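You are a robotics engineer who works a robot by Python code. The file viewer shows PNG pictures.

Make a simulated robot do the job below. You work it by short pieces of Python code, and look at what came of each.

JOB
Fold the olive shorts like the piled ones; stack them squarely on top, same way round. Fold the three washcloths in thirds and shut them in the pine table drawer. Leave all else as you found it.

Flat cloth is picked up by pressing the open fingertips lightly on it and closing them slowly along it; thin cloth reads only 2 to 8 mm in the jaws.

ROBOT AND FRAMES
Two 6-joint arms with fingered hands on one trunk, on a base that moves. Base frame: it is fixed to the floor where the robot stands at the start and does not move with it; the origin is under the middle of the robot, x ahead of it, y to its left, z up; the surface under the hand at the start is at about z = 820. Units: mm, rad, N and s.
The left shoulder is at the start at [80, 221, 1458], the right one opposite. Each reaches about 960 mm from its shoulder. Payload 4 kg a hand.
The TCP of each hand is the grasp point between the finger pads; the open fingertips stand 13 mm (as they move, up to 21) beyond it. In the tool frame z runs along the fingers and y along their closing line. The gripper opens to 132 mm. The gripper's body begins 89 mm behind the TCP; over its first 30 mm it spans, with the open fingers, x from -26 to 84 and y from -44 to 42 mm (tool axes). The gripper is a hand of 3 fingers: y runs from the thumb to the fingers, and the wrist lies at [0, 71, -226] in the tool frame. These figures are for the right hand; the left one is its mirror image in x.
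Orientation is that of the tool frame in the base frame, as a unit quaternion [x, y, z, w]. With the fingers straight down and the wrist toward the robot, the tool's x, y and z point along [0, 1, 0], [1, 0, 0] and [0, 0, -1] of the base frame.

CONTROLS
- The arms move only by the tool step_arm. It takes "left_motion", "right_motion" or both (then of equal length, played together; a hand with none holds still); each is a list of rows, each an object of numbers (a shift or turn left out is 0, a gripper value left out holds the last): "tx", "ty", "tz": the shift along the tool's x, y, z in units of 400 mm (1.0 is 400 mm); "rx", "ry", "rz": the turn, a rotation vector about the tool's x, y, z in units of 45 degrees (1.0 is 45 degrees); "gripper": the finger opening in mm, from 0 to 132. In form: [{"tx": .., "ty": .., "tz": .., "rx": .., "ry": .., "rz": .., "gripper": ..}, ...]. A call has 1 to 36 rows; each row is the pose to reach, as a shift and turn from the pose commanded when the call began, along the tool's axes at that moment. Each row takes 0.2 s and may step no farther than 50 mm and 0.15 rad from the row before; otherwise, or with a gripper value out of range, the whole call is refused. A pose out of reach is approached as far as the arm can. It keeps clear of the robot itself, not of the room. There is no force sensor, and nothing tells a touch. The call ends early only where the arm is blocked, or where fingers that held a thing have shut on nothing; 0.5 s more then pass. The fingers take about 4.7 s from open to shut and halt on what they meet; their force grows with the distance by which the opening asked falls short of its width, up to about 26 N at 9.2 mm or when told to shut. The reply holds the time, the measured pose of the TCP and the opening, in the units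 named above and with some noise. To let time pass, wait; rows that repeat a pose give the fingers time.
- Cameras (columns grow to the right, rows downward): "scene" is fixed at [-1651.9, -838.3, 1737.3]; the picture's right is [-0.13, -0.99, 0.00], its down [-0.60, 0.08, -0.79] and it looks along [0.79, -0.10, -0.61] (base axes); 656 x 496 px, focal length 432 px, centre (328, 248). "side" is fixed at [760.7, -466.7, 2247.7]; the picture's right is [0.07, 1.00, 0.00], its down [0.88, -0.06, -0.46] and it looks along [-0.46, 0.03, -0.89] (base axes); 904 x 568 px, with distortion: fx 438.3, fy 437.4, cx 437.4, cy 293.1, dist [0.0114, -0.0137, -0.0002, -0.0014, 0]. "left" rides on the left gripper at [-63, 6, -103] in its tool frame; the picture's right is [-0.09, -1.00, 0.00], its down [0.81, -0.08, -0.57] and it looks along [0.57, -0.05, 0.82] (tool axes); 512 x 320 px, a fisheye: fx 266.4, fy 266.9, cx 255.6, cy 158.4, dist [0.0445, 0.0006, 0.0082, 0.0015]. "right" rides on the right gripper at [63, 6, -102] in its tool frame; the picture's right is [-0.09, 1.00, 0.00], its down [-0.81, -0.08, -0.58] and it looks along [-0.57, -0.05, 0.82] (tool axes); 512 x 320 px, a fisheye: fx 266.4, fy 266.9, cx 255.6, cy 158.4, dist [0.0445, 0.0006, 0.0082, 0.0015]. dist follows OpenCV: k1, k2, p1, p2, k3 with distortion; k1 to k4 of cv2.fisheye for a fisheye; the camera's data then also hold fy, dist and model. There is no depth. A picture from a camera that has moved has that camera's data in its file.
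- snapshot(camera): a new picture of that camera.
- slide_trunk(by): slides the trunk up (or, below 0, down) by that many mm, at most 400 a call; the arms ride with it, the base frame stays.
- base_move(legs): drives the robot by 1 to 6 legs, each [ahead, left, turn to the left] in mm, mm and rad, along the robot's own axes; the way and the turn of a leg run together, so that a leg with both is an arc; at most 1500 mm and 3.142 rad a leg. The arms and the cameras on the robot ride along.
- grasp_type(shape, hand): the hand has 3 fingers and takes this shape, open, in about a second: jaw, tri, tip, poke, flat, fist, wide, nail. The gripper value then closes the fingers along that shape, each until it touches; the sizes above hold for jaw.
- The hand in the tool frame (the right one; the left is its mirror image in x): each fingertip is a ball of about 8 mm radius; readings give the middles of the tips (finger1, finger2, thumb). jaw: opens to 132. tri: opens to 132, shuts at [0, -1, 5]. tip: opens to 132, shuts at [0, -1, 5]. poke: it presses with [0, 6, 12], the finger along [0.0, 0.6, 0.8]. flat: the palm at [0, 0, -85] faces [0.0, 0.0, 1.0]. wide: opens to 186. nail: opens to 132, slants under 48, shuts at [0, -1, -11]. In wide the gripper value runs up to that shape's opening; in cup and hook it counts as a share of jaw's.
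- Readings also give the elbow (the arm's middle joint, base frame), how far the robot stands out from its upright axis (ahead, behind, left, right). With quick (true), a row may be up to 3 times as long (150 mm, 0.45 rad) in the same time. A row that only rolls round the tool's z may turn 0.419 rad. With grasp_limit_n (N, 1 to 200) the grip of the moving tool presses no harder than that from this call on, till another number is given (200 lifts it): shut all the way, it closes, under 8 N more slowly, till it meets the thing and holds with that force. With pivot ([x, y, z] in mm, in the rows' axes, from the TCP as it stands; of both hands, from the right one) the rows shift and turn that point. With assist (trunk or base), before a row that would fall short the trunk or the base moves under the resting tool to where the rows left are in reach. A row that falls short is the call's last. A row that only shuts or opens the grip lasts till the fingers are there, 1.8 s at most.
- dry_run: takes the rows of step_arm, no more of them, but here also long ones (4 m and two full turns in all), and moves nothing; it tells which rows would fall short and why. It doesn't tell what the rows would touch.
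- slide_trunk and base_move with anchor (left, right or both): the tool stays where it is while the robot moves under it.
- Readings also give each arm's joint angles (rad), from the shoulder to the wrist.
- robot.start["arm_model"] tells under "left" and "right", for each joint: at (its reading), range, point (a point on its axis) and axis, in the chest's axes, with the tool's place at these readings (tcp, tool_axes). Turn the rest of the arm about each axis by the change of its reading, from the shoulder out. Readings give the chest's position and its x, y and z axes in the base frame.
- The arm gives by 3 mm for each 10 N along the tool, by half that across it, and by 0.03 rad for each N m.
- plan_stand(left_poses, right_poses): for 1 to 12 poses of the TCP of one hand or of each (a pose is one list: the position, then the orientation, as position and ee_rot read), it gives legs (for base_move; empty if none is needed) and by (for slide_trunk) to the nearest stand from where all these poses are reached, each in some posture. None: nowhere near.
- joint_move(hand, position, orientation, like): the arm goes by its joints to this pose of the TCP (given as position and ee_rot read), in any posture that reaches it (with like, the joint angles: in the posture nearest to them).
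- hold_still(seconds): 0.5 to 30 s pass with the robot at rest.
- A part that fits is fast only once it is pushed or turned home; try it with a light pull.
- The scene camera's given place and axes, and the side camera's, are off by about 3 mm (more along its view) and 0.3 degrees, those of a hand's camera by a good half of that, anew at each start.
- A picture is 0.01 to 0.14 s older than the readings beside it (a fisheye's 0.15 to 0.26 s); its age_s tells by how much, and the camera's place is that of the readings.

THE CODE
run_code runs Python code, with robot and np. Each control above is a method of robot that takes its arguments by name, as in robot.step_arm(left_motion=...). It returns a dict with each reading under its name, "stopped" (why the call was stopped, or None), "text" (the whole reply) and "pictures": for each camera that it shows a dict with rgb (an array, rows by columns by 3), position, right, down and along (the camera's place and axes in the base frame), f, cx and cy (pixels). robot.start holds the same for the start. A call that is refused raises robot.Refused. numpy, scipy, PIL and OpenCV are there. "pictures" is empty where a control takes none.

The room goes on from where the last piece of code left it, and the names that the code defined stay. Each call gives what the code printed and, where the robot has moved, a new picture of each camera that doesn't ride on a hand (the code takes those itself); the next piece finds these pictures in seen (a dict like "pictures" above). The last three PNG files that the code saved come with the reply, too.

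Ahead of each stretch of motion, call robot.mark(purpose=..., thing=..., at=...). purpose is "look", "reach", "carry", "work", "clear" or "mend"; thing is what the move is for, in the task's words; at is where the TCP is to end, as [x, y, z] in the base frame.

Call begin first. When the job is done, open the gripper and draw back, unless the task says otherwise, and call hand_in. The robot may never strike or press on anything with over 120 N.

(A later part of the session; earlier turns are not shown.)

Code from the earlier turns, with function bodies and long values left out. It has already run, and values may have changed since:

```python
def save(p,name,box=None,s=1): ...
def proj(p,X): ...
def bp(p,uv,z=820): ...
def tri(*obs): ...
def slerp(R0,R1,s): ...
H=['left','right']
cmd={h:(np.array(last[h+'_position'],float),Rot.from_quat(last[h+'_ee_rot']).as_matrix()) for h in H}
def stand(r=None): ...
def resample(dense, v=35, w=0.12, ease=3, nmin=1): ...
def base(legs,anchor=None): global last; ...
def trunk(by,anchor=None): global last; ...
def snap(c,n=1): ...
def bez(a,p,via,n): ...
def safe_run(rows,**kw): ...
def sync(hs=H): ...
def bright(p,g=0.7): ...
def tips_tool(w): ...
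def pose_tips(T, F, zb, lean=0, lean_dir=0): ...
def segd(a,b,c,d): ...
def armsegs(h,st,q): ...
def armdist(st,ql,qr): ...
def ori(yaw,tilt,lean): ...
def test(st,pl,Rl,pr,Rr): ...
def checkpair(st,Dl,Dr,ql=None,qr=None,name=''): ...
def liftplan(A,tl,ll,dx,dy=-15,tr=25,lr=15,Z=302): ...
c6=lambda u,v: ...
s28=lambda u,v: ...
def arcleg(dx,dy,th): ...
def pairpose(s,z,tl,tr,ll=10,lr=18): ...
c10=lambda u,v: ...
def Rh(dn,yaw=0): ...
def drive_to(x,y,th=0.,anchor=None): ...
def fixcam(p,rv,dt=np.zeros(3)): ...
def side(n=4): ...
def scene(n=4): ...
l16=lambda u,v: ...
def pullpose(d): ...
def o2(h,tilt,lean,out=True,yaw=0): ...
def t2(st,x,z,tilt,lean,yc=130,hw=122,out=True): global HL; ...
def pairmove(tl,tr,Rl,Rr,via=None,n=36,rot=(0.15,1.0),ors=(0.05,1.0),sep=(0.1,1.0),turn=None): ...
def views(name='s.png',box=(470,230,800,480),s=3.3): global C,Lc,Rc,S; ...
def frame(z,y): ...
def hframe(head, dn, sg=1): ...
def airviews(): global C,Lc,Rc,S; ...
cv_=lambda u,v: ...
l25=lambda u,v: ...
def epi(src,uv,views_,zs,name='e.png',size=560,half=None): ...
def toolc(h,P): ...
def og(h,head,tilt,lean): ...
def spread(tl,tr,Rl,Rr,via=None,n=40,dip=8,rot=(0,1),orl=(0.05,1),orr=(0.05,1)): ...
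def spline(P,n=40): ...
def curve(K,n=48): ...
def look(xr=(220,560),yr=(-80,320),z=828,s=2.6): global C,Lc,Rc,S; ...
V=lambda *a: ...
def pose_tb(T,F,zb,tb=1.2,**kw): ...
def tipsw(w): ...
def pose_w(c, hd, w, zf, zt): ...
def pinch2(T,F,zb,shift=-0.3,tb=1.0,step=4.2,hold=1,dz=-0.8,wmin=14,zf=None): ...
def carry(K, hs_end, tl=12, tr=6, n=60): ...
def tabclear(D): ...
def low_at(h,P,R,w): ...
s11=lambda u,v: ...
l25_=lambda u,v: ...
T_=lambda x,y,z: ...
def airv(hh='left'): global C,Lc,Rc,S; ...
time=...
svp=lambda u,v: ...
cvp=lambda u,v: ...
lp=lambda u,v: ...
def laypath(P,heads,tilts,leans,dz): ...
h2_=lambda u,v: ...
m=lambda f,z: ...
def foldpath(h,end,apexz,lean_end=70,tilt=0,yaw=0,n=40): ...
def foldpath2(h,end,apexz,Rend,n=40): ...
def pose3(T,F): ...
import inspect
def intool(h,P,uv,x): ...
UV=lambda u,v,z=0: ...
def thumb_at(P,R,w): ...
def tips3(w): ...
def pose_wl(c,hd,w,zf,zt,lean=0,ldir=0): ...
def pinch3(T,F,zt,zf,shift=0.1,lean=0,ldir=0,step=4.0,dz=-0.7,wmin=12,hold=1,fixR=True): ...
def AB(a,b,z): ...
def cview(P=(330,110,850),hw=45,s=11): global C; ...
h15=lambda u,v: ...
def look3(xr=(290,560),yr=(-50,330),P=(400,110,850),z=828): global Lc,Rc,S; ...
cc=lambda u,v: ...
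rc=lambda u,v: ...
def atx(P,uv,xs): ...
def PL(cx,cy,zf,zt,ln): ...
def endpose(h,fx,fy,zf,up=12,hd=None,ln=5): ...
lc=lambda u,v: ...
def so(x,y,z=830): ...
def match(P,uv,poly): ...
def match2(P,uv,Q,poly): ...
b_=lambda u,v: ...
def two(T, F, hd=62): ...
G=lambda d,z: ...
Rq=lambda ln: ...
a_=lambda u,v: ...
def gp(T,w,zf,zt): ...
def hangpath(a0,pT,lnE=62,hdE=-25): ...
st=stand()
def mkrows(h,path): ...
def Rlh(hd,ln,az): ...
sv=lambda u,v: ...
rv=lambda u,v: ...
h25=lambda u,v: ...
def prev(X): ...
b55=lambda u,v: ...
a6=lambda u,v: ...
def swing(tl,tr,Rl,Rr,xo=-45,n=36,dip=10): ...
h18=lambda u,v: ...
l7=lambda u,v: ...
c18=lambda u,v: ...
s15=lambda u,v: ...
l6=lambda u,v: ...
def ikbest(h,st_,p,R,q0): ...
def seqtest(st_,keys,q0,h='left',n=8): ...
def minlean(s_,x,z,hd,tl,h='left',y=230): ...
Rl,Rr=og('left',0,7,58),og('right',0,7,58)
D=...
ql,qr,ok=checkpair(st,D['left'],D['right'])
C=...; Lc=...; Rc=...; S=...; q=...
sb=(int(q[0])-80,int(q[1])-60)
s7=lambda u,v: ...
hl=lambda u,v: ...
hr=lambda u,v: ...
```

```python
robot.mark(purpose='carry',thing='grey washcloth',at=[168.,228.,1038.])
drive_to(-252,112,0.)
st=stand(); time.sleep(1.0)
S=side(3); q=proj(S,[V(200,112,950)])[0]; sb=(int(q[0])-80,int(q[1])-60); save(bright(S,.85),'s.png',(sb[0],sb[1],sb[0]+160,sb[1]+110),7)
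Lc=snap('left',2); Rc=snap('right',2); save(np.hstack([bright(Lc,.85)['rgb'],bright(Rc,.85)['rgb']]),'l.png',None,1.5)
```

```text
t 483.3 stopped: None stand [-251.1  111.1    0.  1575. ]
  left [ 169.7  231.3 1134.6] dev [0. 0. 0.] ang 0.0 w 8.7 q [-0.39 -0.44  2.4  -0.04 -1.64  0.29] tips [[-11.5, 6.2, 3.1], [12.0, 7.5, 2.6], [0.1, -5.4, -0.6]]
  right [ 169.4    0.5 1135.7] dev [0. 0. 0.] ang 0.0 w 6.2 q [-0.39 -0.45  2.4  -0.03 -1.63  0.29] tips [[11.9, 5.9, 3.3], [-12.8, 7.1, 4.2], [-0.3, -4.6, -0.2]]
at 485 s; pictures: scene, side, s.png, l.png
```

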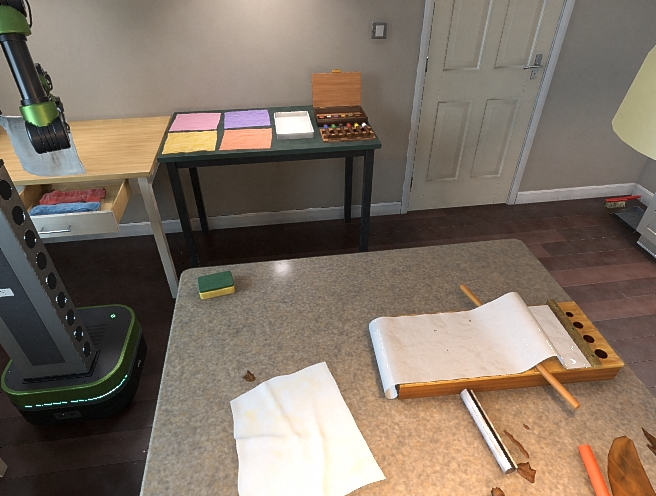

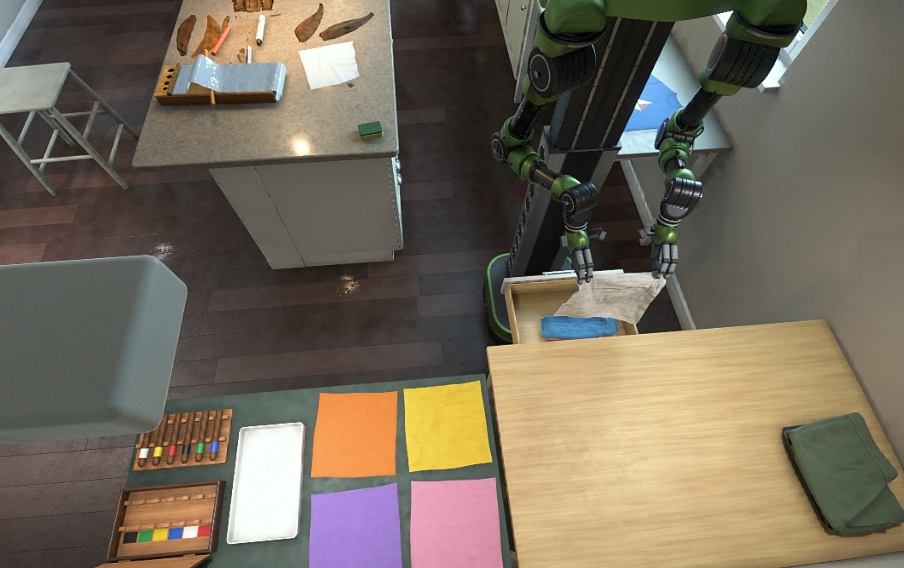

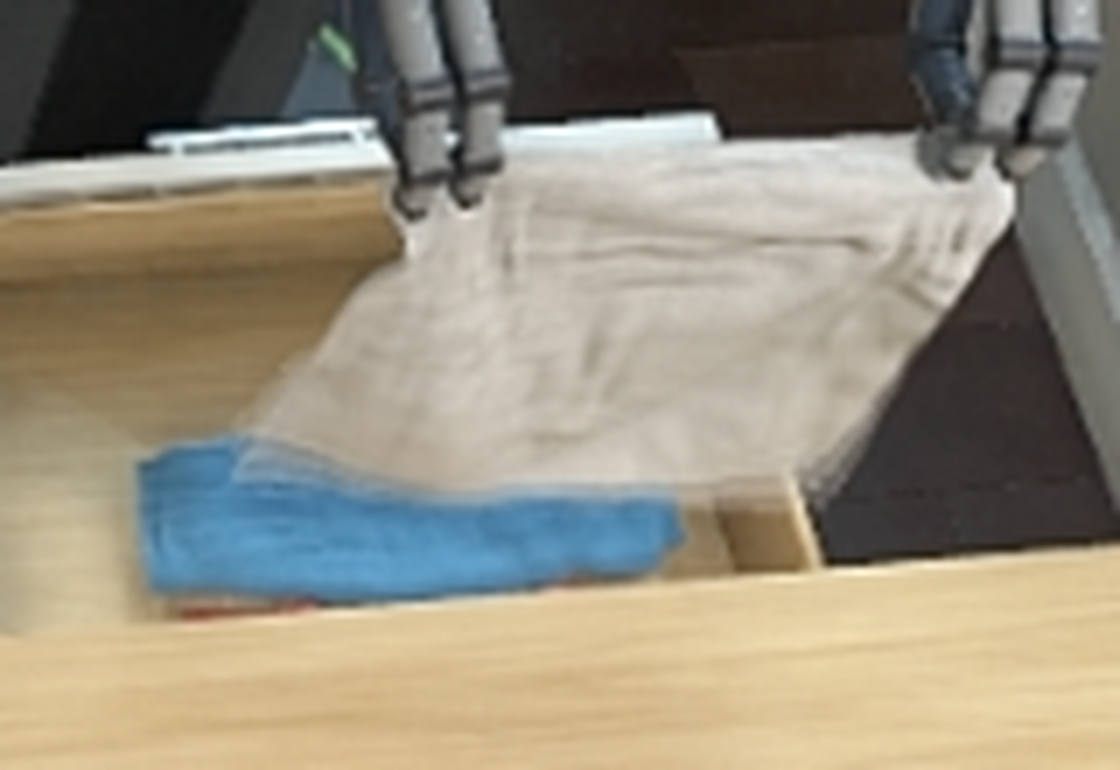

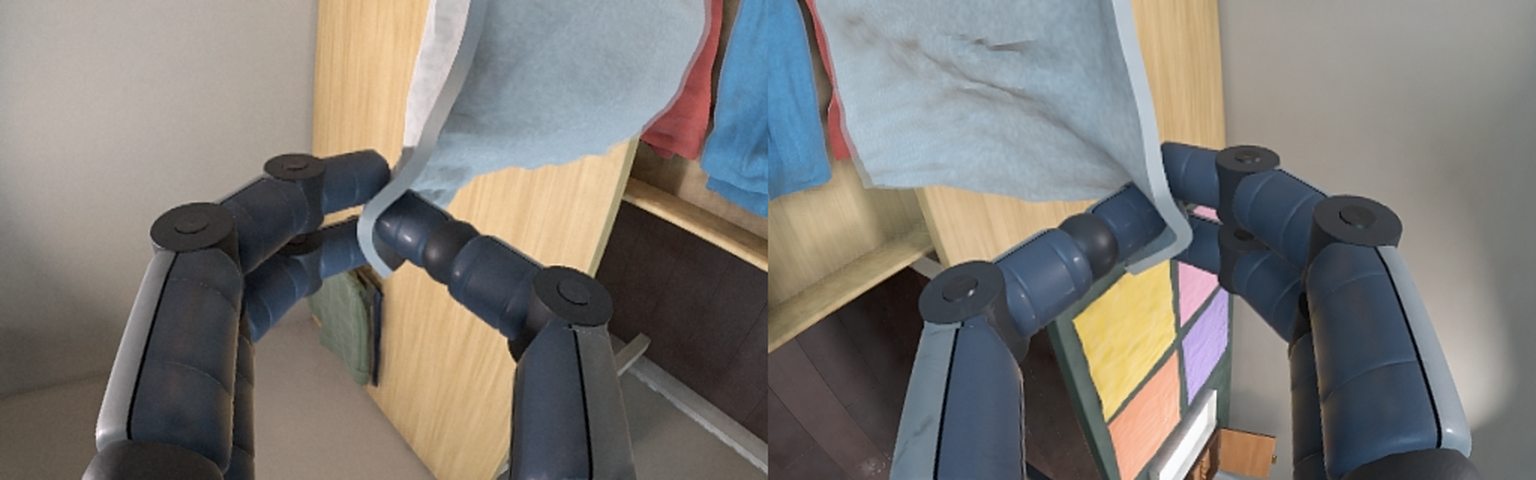

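```python
time.sleep(2.0)
S=side(8); Lc=snap('left',6)
save(bright(S,.85),'s.png',(sb[0],sb[1],sb[0]+160,sb[1]+110),7); save(bright(Lc,.85),'l.png',(240,0,512,170),4.5)
for uv in ((820,495),(235,470)): print(bp(S,s7(*uv),877).round())
print([bp(S,s7(*uv),820).round() for uv in ((100,625),(500,598),(1000,555))])
```

```text
[214. 260. 877.]
[180. -22. 877.]
[array([234., -87., 820.]), array([234., 115., 820.]), array([230., 371., 820.])]
at 489 s; pictures: s.png, l.png
```

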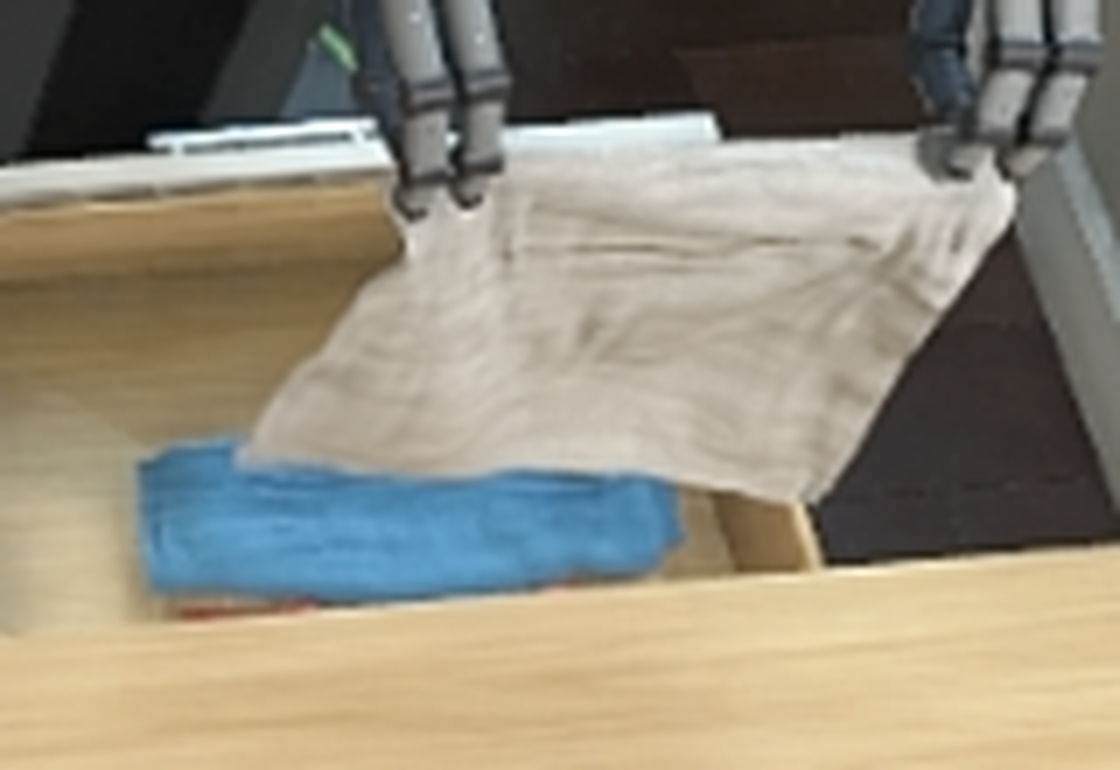

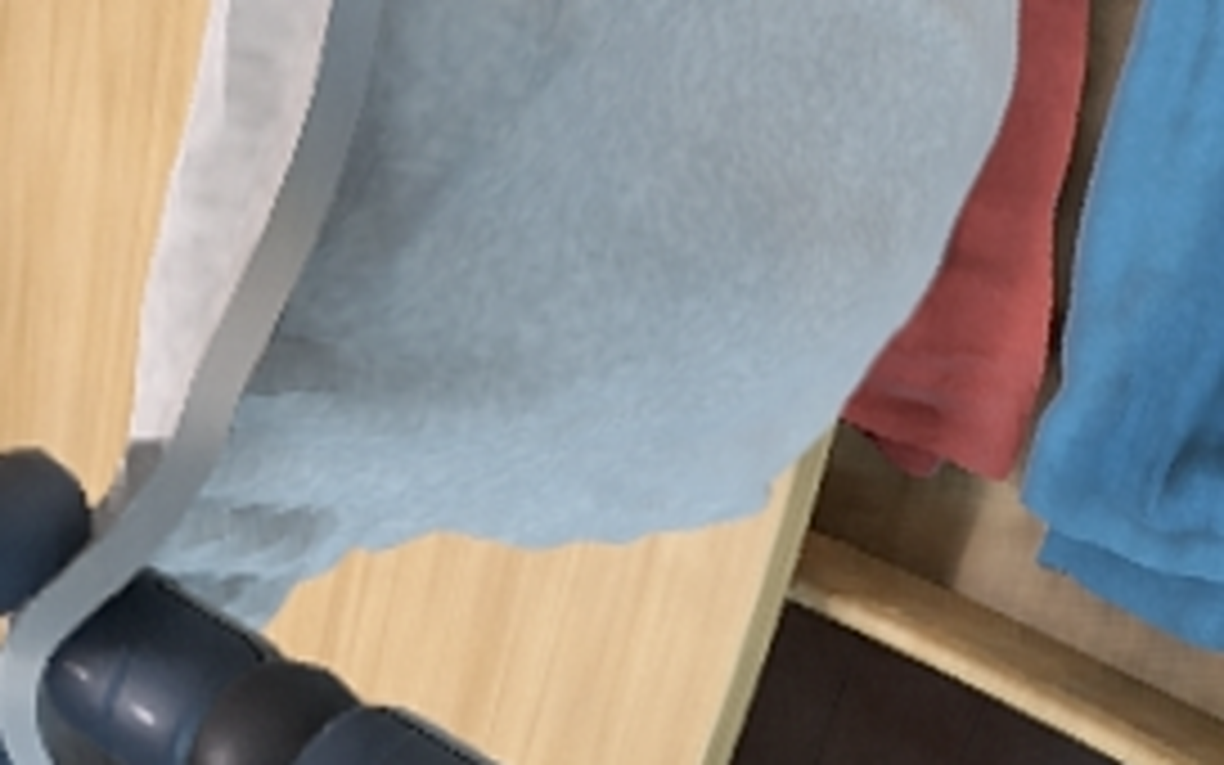

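```python
robot.mark(purpose='work',thing='grey washcloth',at=[398.,232.,897.])
trunk(-100); st=stand()
yc=116.; hs=116.5
def lay2(K,n=40,tl=7,hd=0):
    # K: x,z,lean,half spacing ; first key is the present state
    D={h:[] for h in H}; Cc_=curve(K,n)
    for i,(x,z,ln,hh) in enumerate(Cc_):
        f=min(1,i/(n/4))
        for h,sg in (('left',1),('right',-1)):
            p=V(x-sg*1.8,yc+sg*hh,z-(1.5 if h=='right' else 0)); p0=V(K[0][0]-sg*1.8,yc+sg*K[0][3],K[0][1]-(1.5 if h=='right' else 0))
            D[h].append((p+(cmd[h][0]-p0)*(1-f),slerp(cmd[h][1],og(h,hd,tl,ln),1) if i else cmd[h][1],None))
    return D
D=lay2([(169,1035,58,115.5),(235,1036,56,116),(300,1012,51,116.5),(352,965,44,116.5),(385,922,34,116.5),(398,897,27,116.5)])
ql,qr,ok=checkpair(st,D['left'],D['right'])
if ok:
    safe_run(resample(D,v=16,w=0.08,ease=3)); time.sleep(.6)
    look3((130,450),(-80,330),P=(260,110,830),z=824)
```

```text
t 490.4 stopped: None stand [-251.1  111.     0.  1474.9]
  left [ 169.   230.1 1035.6] dev [0. 0. 0.] ang 0.0 w 8.7 q [-0.39 -0.44  2.4  -0.04 -1.64  0.29] tips [[-11.5, 6.2, 3.1], [12.0, 7.5, 2.6], [0.1, -5.4, -0.6]]
  right [ 168.2   -0.5 1036.5] dev [0. 0. 0.] ang 0.0 w 6.2 q [-0.39 -0.45  2.41 -0.03 -1.63  0.29] tips [[11.9, 5.9, 3.3], [-12.8, 7.1, 4.2], [-0.3, -4.6, -0.2]]
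 errL 0.001 errR 0.001 marL [1.47 0.69 0.15 2.73 0.16 2.71] marR [1.46 0.69 0.15 2.73 0.17 2.7 ] dist 231
t 495.3 stopped: None stand [-251.1  111.     0.  1475. ]
  left [395.9 232.3 896.3] dev [-0.3 -0.2 -0.7] ang 0.003 w 8.7 q [-0.14  0.43  1.2   0.13 -1.84  0.09] tips [[-11.5, 6.2, 3.1], [12.0, 7.5, 2.6], [0.1, -5.4, -0.6]]
  right [400.3  -1.  895. ] dev [ 0.5 -0.5 -0.5] ang 0.006 w 5.9 q [-0.14  0.44  1.18  0.13 -1.83  0.1 ] tips [[11.9, 5.9, 3.3], [-12.8, 7.1, 4.2], [-0.3, -4.6, -0.2]]
at 495 s; pictures: scene, side, o.png, l.png, c.png
```

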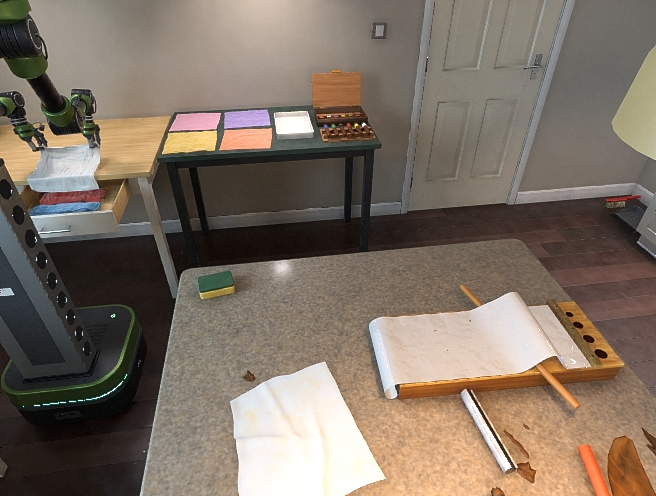

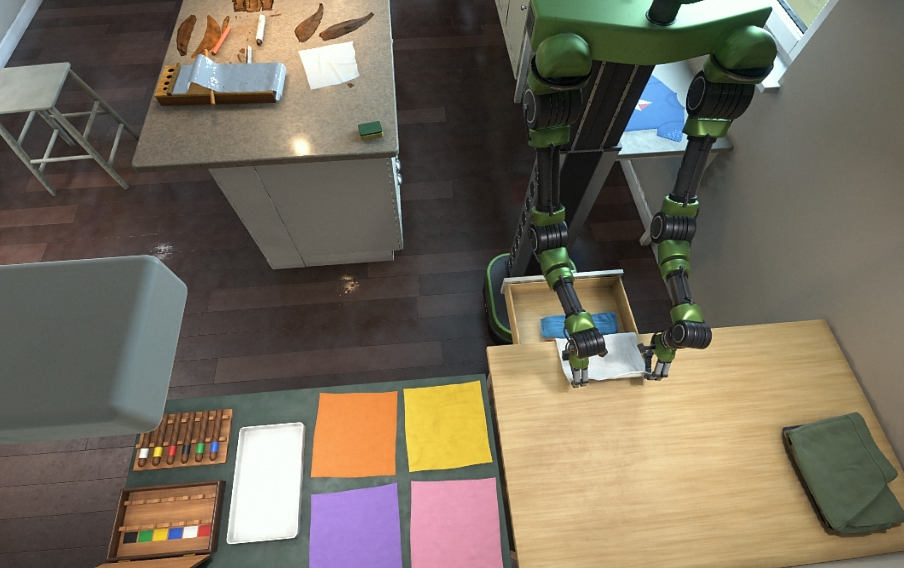

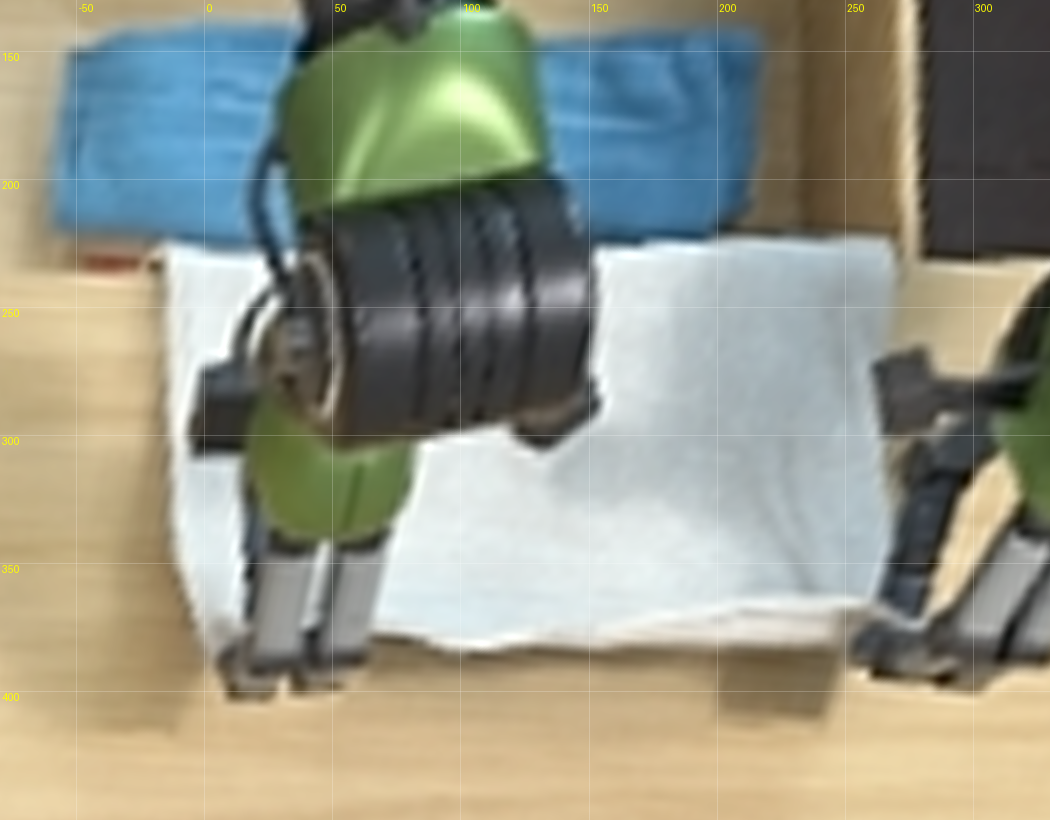

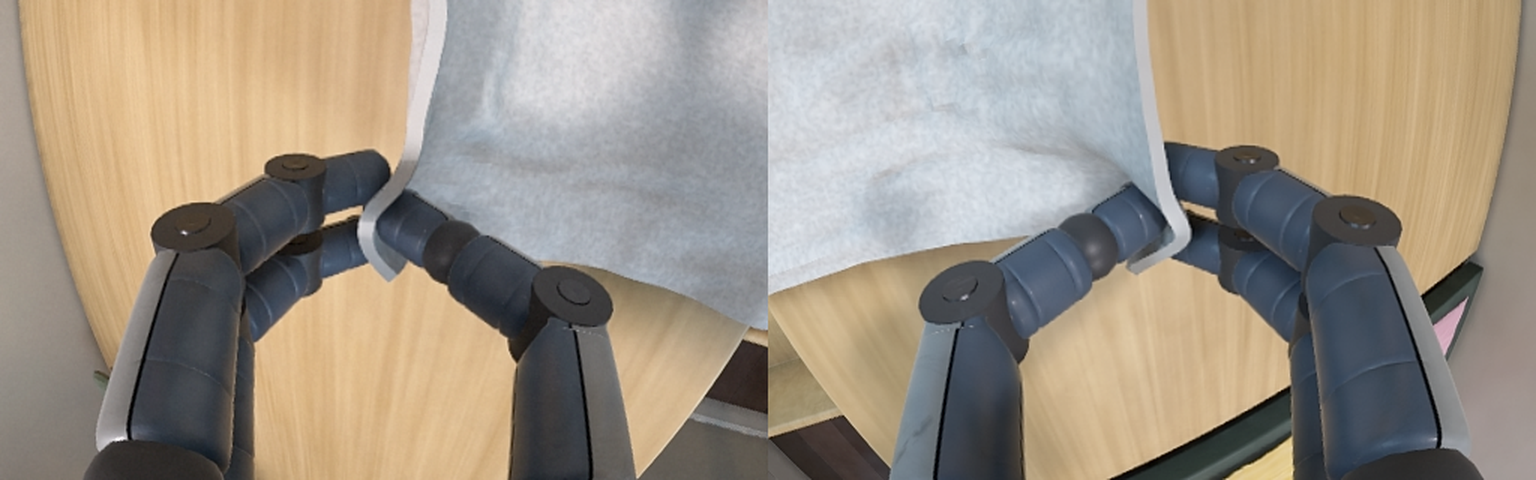

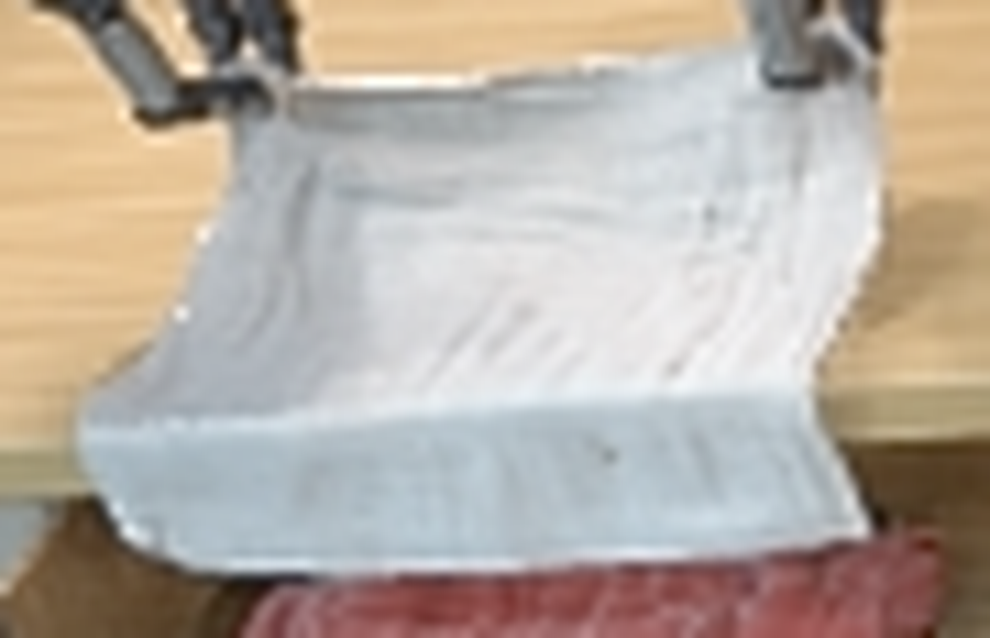

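```python
q=proj(C,[V(260,110,830)])[0]; cb=(int(q[0])-45,int(q[1])-int(45*.7)); c11=lambda u,v:(cb[0]+u/11-.45,cb[1]+v/11-.45)
for uv in ((810,392),(872,535),(500,565),(500,410),(200,572),(130,545),(80,430)): print(uv,atx(C,c11(*uv),(215,227)))
```

```text
(810, 392) [[215.0, -20.0, 828.0], [227.0, -15.0, 822.0]]
(872, 535) [[215.0, -24.0, 761.0], [227.0, -19.0, 755.0]]
(500, 565) [[215.0, 124.0, 758.0], [227.0, 130.0, 752.0]]
(500, 410) [[215.0, 100.0, 828.0], [227.0, 106.0, 822.0]]
(200, 572) [[215.0, 239.0, 764.0], [227.0, 246.0, 758.0]]
(130, 545) [[215.0, 260.0, 778.0], [227.0, 267.0, 772.0]]
(80, 430) [[215.0, 259.0, 830.0], [227.0, 266.0, 825.0]]
at 495 s; pictures: none, as the robot has not moved
```

```python
Dl=[(cmd['left'][0]+V(38,5,-2)*s,og('left',0,7,27+3*s),None) for s in np.linspace(0,1,11)]
Dr=[(cmd['right'][0]+V(42,0,-2)*s,og('right',0,7,27+3*s),None) for s in np.linspace(0,1,11)]
ql,qr,ok=checkpair(st,Dl,Dr)
if ok:
    safe_run(resample({'left':Dl,'right':Dr},v=10,ease=2)); time.sleep(.5)
    look3((150,470),(-80,330),P=(260,110,830),z=824)
```

```text
errL 0.000 errR 0.000 marL [1.73 1.57 1.03 2.73 0.16 2.91] marR [1.72 1.58 0.98 2.73 0.17 2.89] dist 233
t 497.2 stopped: None stand [-251.1  111.     0.  1475. ]
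  left [434.  236.8 894.3] dev [-0.2 -0.7 -0.7] ang 0.003 w 8.7 q [-0.13  0.51  1.05  0.12 -1.72  0.06] tips [[-11.5, 6.2, 3.1], [12.0, 7.5, 2.6], [0.1, -5.4, -0.6]]
  right [442.3  -0.9 892.4] dev [ 0.5 -0.4 -1.1] ang 0.004 w 5.9 q [-0.14  0.54  0.99  0.12 -1.7   0.08] tips [[11.9, 5.9, 3.3], [-12.8, 7.1, 4.2], [-0.3, -4.6, -0.2]]
at 497 s; pictures: scene, side, o.png, l.png, c.png
```

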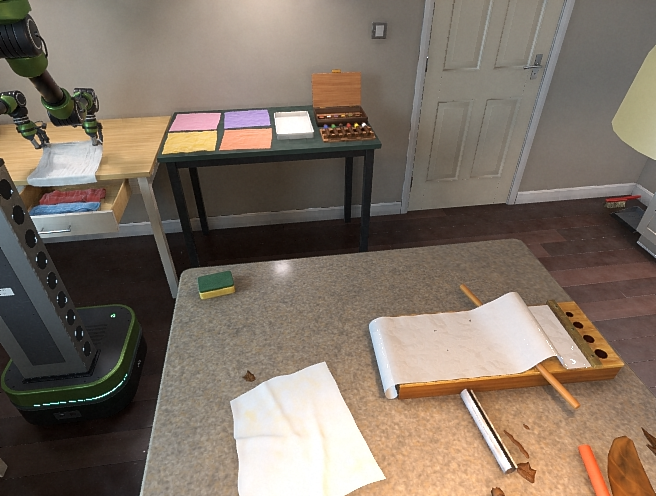

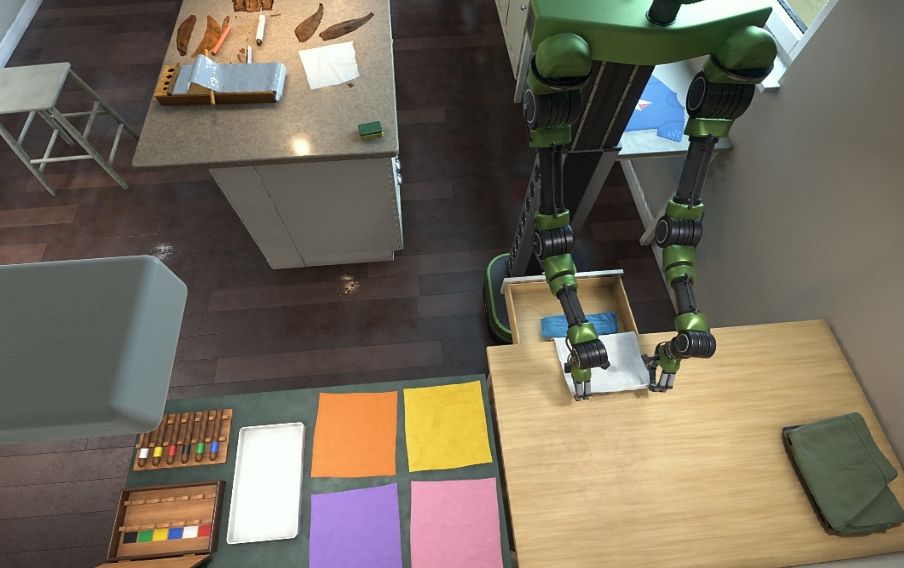

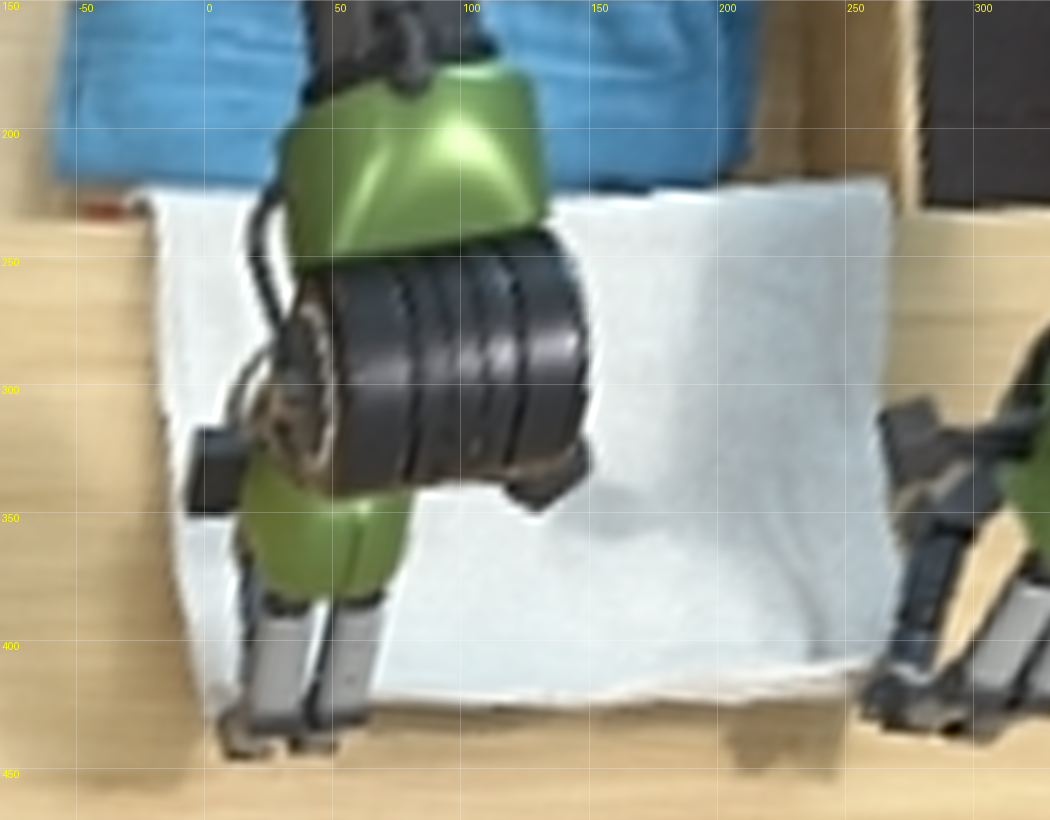

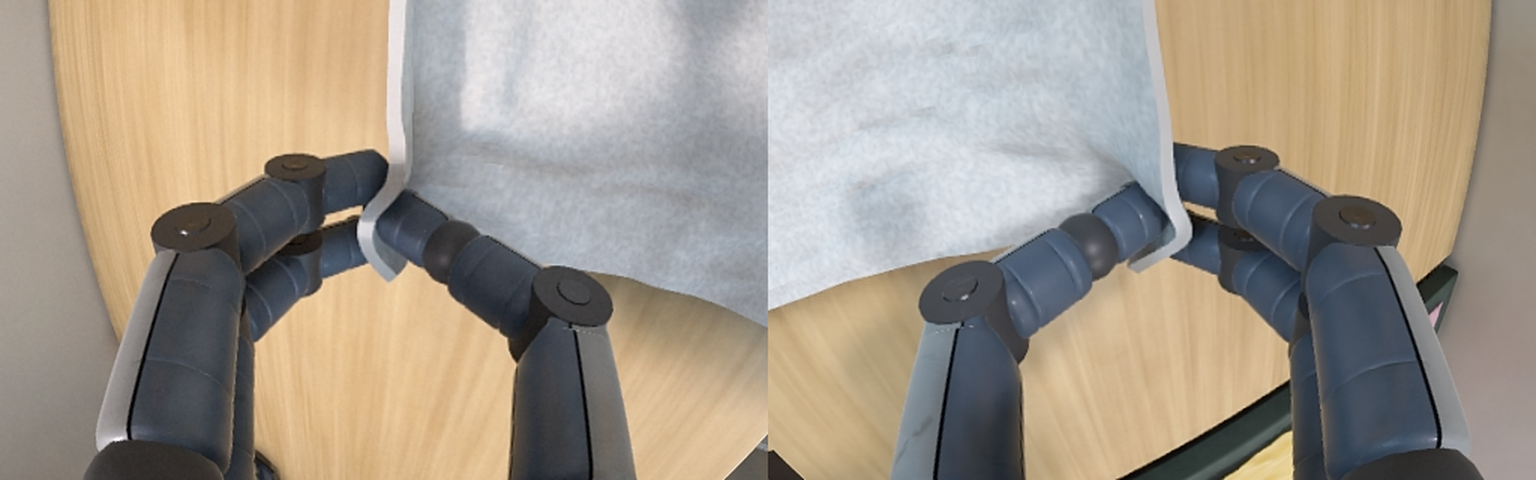

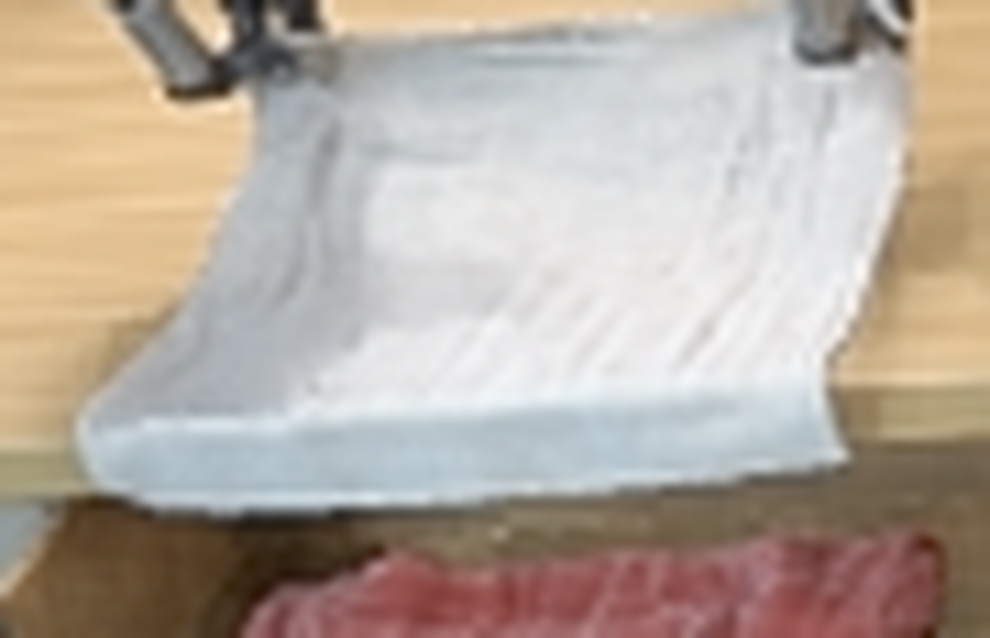

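```python
a={h:cmd[h] for h in H}
Dl=[(a['left'][0]+V(12,0,-3)*s,a['left'][1],None) for s in np.linspace(0,1,4)]
Dr=[(a['right'][0]+V(9,0,-3)*s,a['right'][1],None) for s in np.linspace(0,1,4)]
A1=resample({'left':Dl,'right':Dr},v=8,ease=2)
yc=118.5; hs=119
keep=dict(cmd); cmd['left']=Dl[-1][:2]; cmd['right']=Dr[-1][:2]
D=lay2([(449,892,30,119),(408,899,32,119),(368,894,37,119),(338,876,43,119),(319,848,47,119)])
cmd.update(keep)
ql,qr,ok=checkpair(st,Dl+D['left'],Dr+D['right'])
if ok:
    A2=resample(D,v=14,w=0.08,ease=3)
    safe_run({h:A1[h]+A2[h] for h in H}); time.sleep(.6)
    look3((150,470),(-80,330),P=(260,110,830),z=826)
```

```text
errL 0.000 errR 0.000 marL [1.69 1.14 0.95 2.75 0.23 2.91] marR [1.65 1.16 0.91 2.74 0.25 2.88] dist 238
t 501.2 stopped: None stand [-251.1  111.     0.  1475. ]
  left [317.1 236.8 847. ] dev [-0.1 -0.7 -1. ] ang 0.004 w 8.7 q [-0.18  0.01  1.54  0.07 -1.41  0.09] tips [[-11.5, 6.2, 3.1], [12.0, 7.5, 2.6], [0.1, -5.4, -0.6]]
  right [321.6  -1.  845.6] dev [ 0.8 -0.5 -0.9] ang 0.007 w 5.9 q [-0.21  0.02  1.52  0.07 -1.41  0.12] tips [[11.9, 5.9, 3.3], [-12.8, 7.1, 4.2], [-0.4, -3.8, 0.8]]
at 501 s; pictures: scene, side, o.png, l.png, c.png
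```

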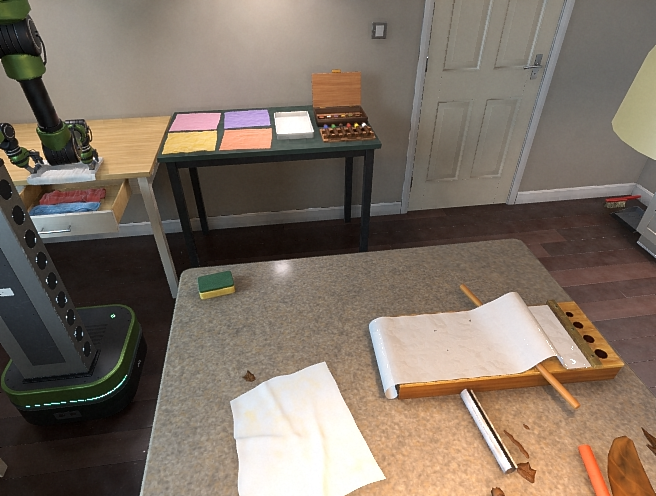

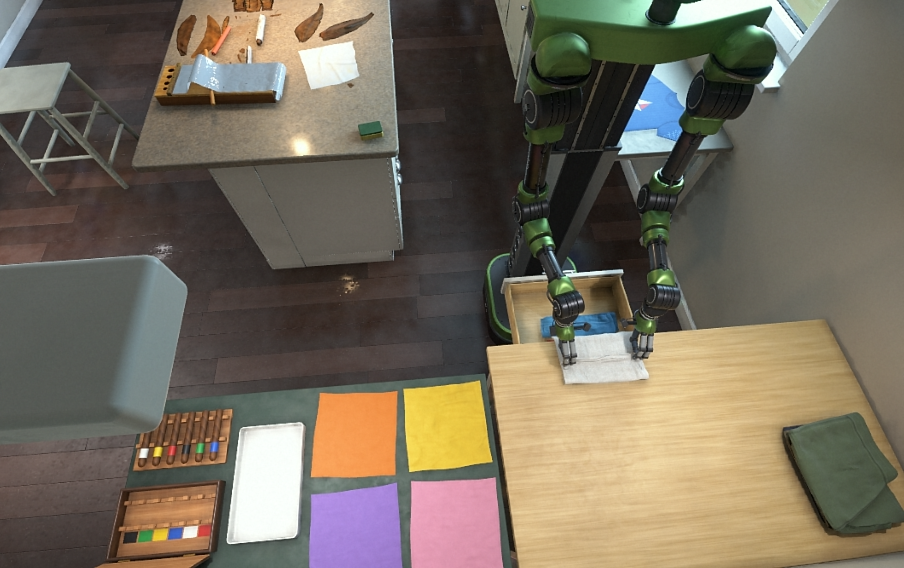

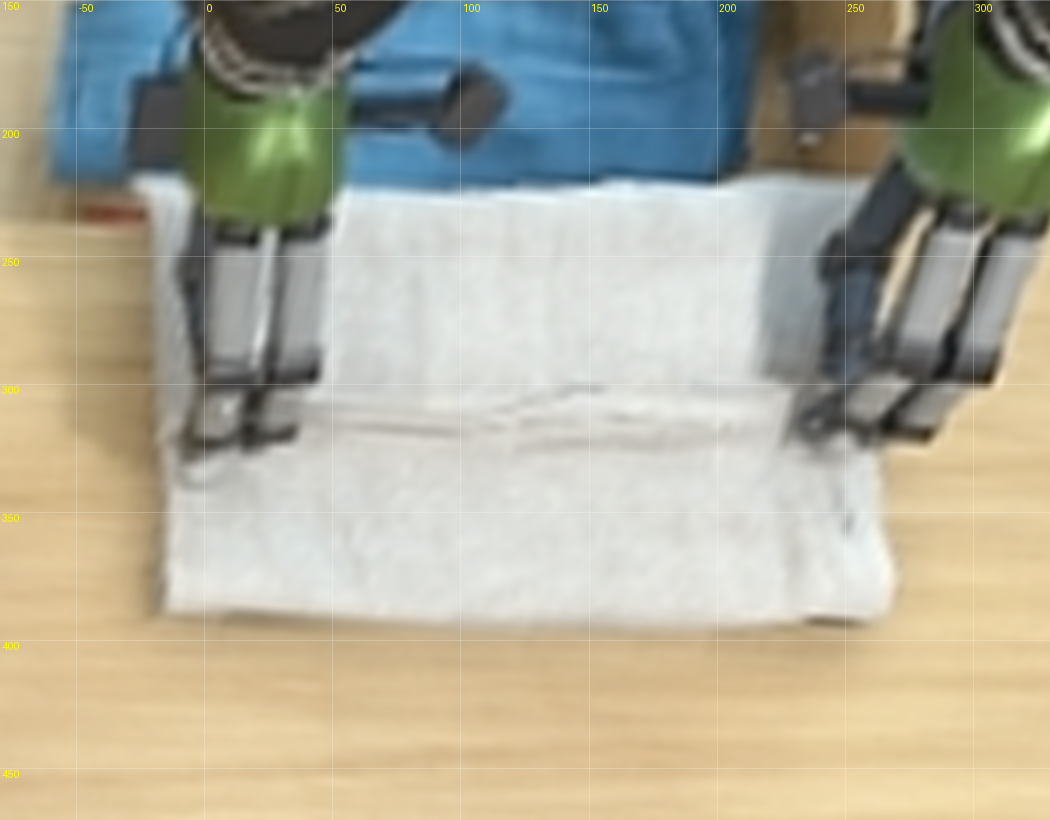

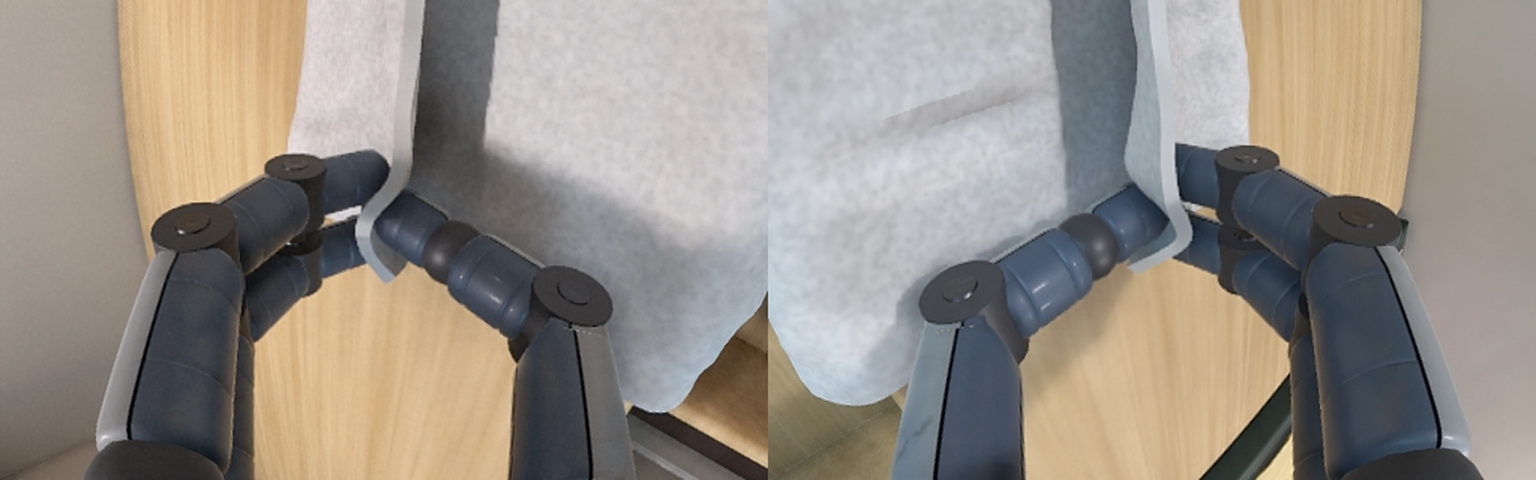

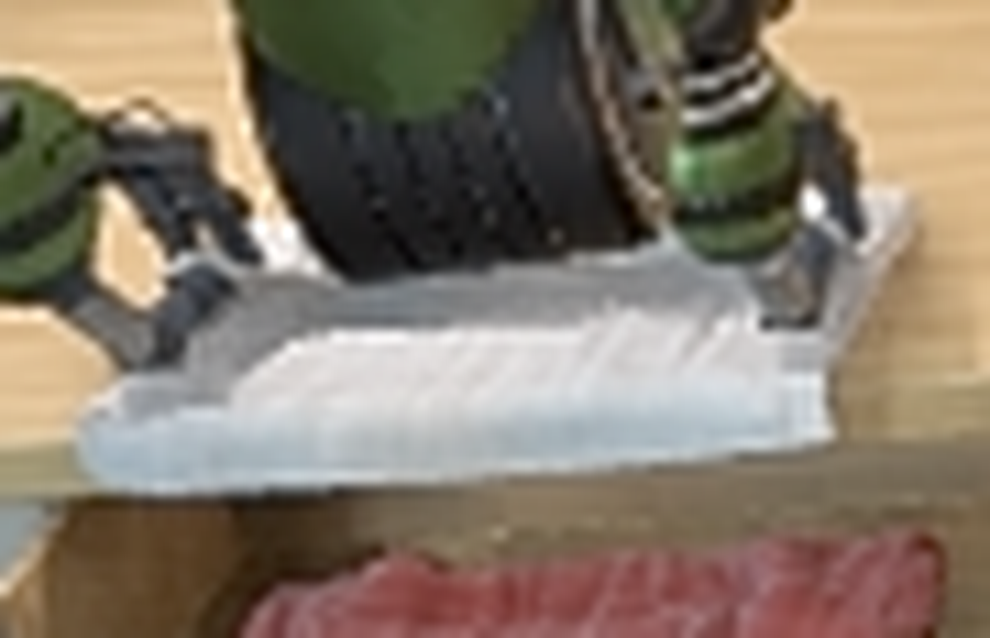

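```python
def relpath(h,sg):
    p,R=cmd[h]; y=R[:,1]
    rows=[(p+y*2.5,R,12.),(p+y*5,R,18.),(p+y*7+V(-6,sg*3,1),R,22.),(p+y*8+V(-16,sg*8,2),R,26.),(p+y*8+V(-30,sg*14,5),R,30.)]
    return rows
Rw={h:relpath(h,sg) for h,sg in (('left',1),('right',-1))}
pre={'left':V(196,292,842),'right':V(198,-48,842)}
D={}
for h,sg in (('left',1),('right',-1)):
    a=Rw[h][-1]; n=30; pts=bez(a[0],pre[h],[a[0]+V(-35,sg*15,14),pre[h]+V(10,sg*2,25)],n)
    D[h]=[(pts[i],og(h,-90*i/n,7+38*i/n,47-27*i/n),30.) for i in range(n+1)]
ql,qr,ok=checkpair(st,Rw['left']+D['left'],Rw['right']+D['right']); print(ql,qr,ok)
for h in H:
    p,R=D[h][-1][:2]; print(h,'thumb',(p+R@V(0,-23.5,4)).round(),'fing',(p+R@V(12,23,5)).round(),(p+R@V(-12,23,5)).round(),'knuckle',(p+R@V(0,-55,-50)).round(),'cam',(p+R@V(63 if h=='right' else -63,6,-102)).round())
```

```text
errL 0.001 errR 0.001 marL [1.64 0.94 0.76 2.69 0.44 1.14] marR [1.65 0.93 0.77 2.71 0.44 1.22] dist 238
[ 0.23 -0.21  1.71  0.18 -1.19 -1.86] [ 0.16 -0.21  1.72  0.15 -1.18 -1.78] True
left thumb [203. 306. 824.] fing [203. 272. 858.] [180. 272. 850.] knuckle [197. 366. 839.] cam [111. 360. 892.]
right thumb [205. -62. 824.] fing [182. -28. 850.] [205. -28. 858.] knuckle [ 199. -122.  839.] cam [ 113. -116.  892.]
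at 501 s; pictures: none, as the robot has not moved
```

```python
robot.mark(purpose='clear',thing='grey washcloth',at=[290.,251.,858.])
safe_run({h:Rw[h][:2]+[Rw[h][1]]+Rw[h][2:] for h in H},quiet=True)
robot.mark(purpose='reach',thing='grey washcloth',at=[196.,292.,842.])
safe_run(resample(D,v=25,w=0.13,ease=2)); time.sleep(.4)
look3((150,470),(-80,330),P=(260,110,830),z=826)
```

```text
t 507.5 stopped: None stand [-251.1  111.     0.  1475. ]
  left [195.9 291.7 841.4] dev [-0.1 -0.3 -0.6] ang 0.002 w 29.4 q [ 0.22 -0.19  1.69  0.17 -1.19 -1.85] tips [[-12.6, 22.1, 4.6], [12.4, 22.1, 5.4], [0.1, -24.2, 3.9]]
  right [198.1 -48.4 842. ] dev [ 0.1 -0.4  0. ] ang 0.005 w 30.2 q [ 0.17 -0.2   1.71  0.15 -1.18 -1.78] tips [[11.6, 22.5, 5.2], [-10.9, 22.8, 4.7], [-0.2, -24.1, 3.9]]
at 507 s; pictures: scene, side, o.png, l.png, c.png
```

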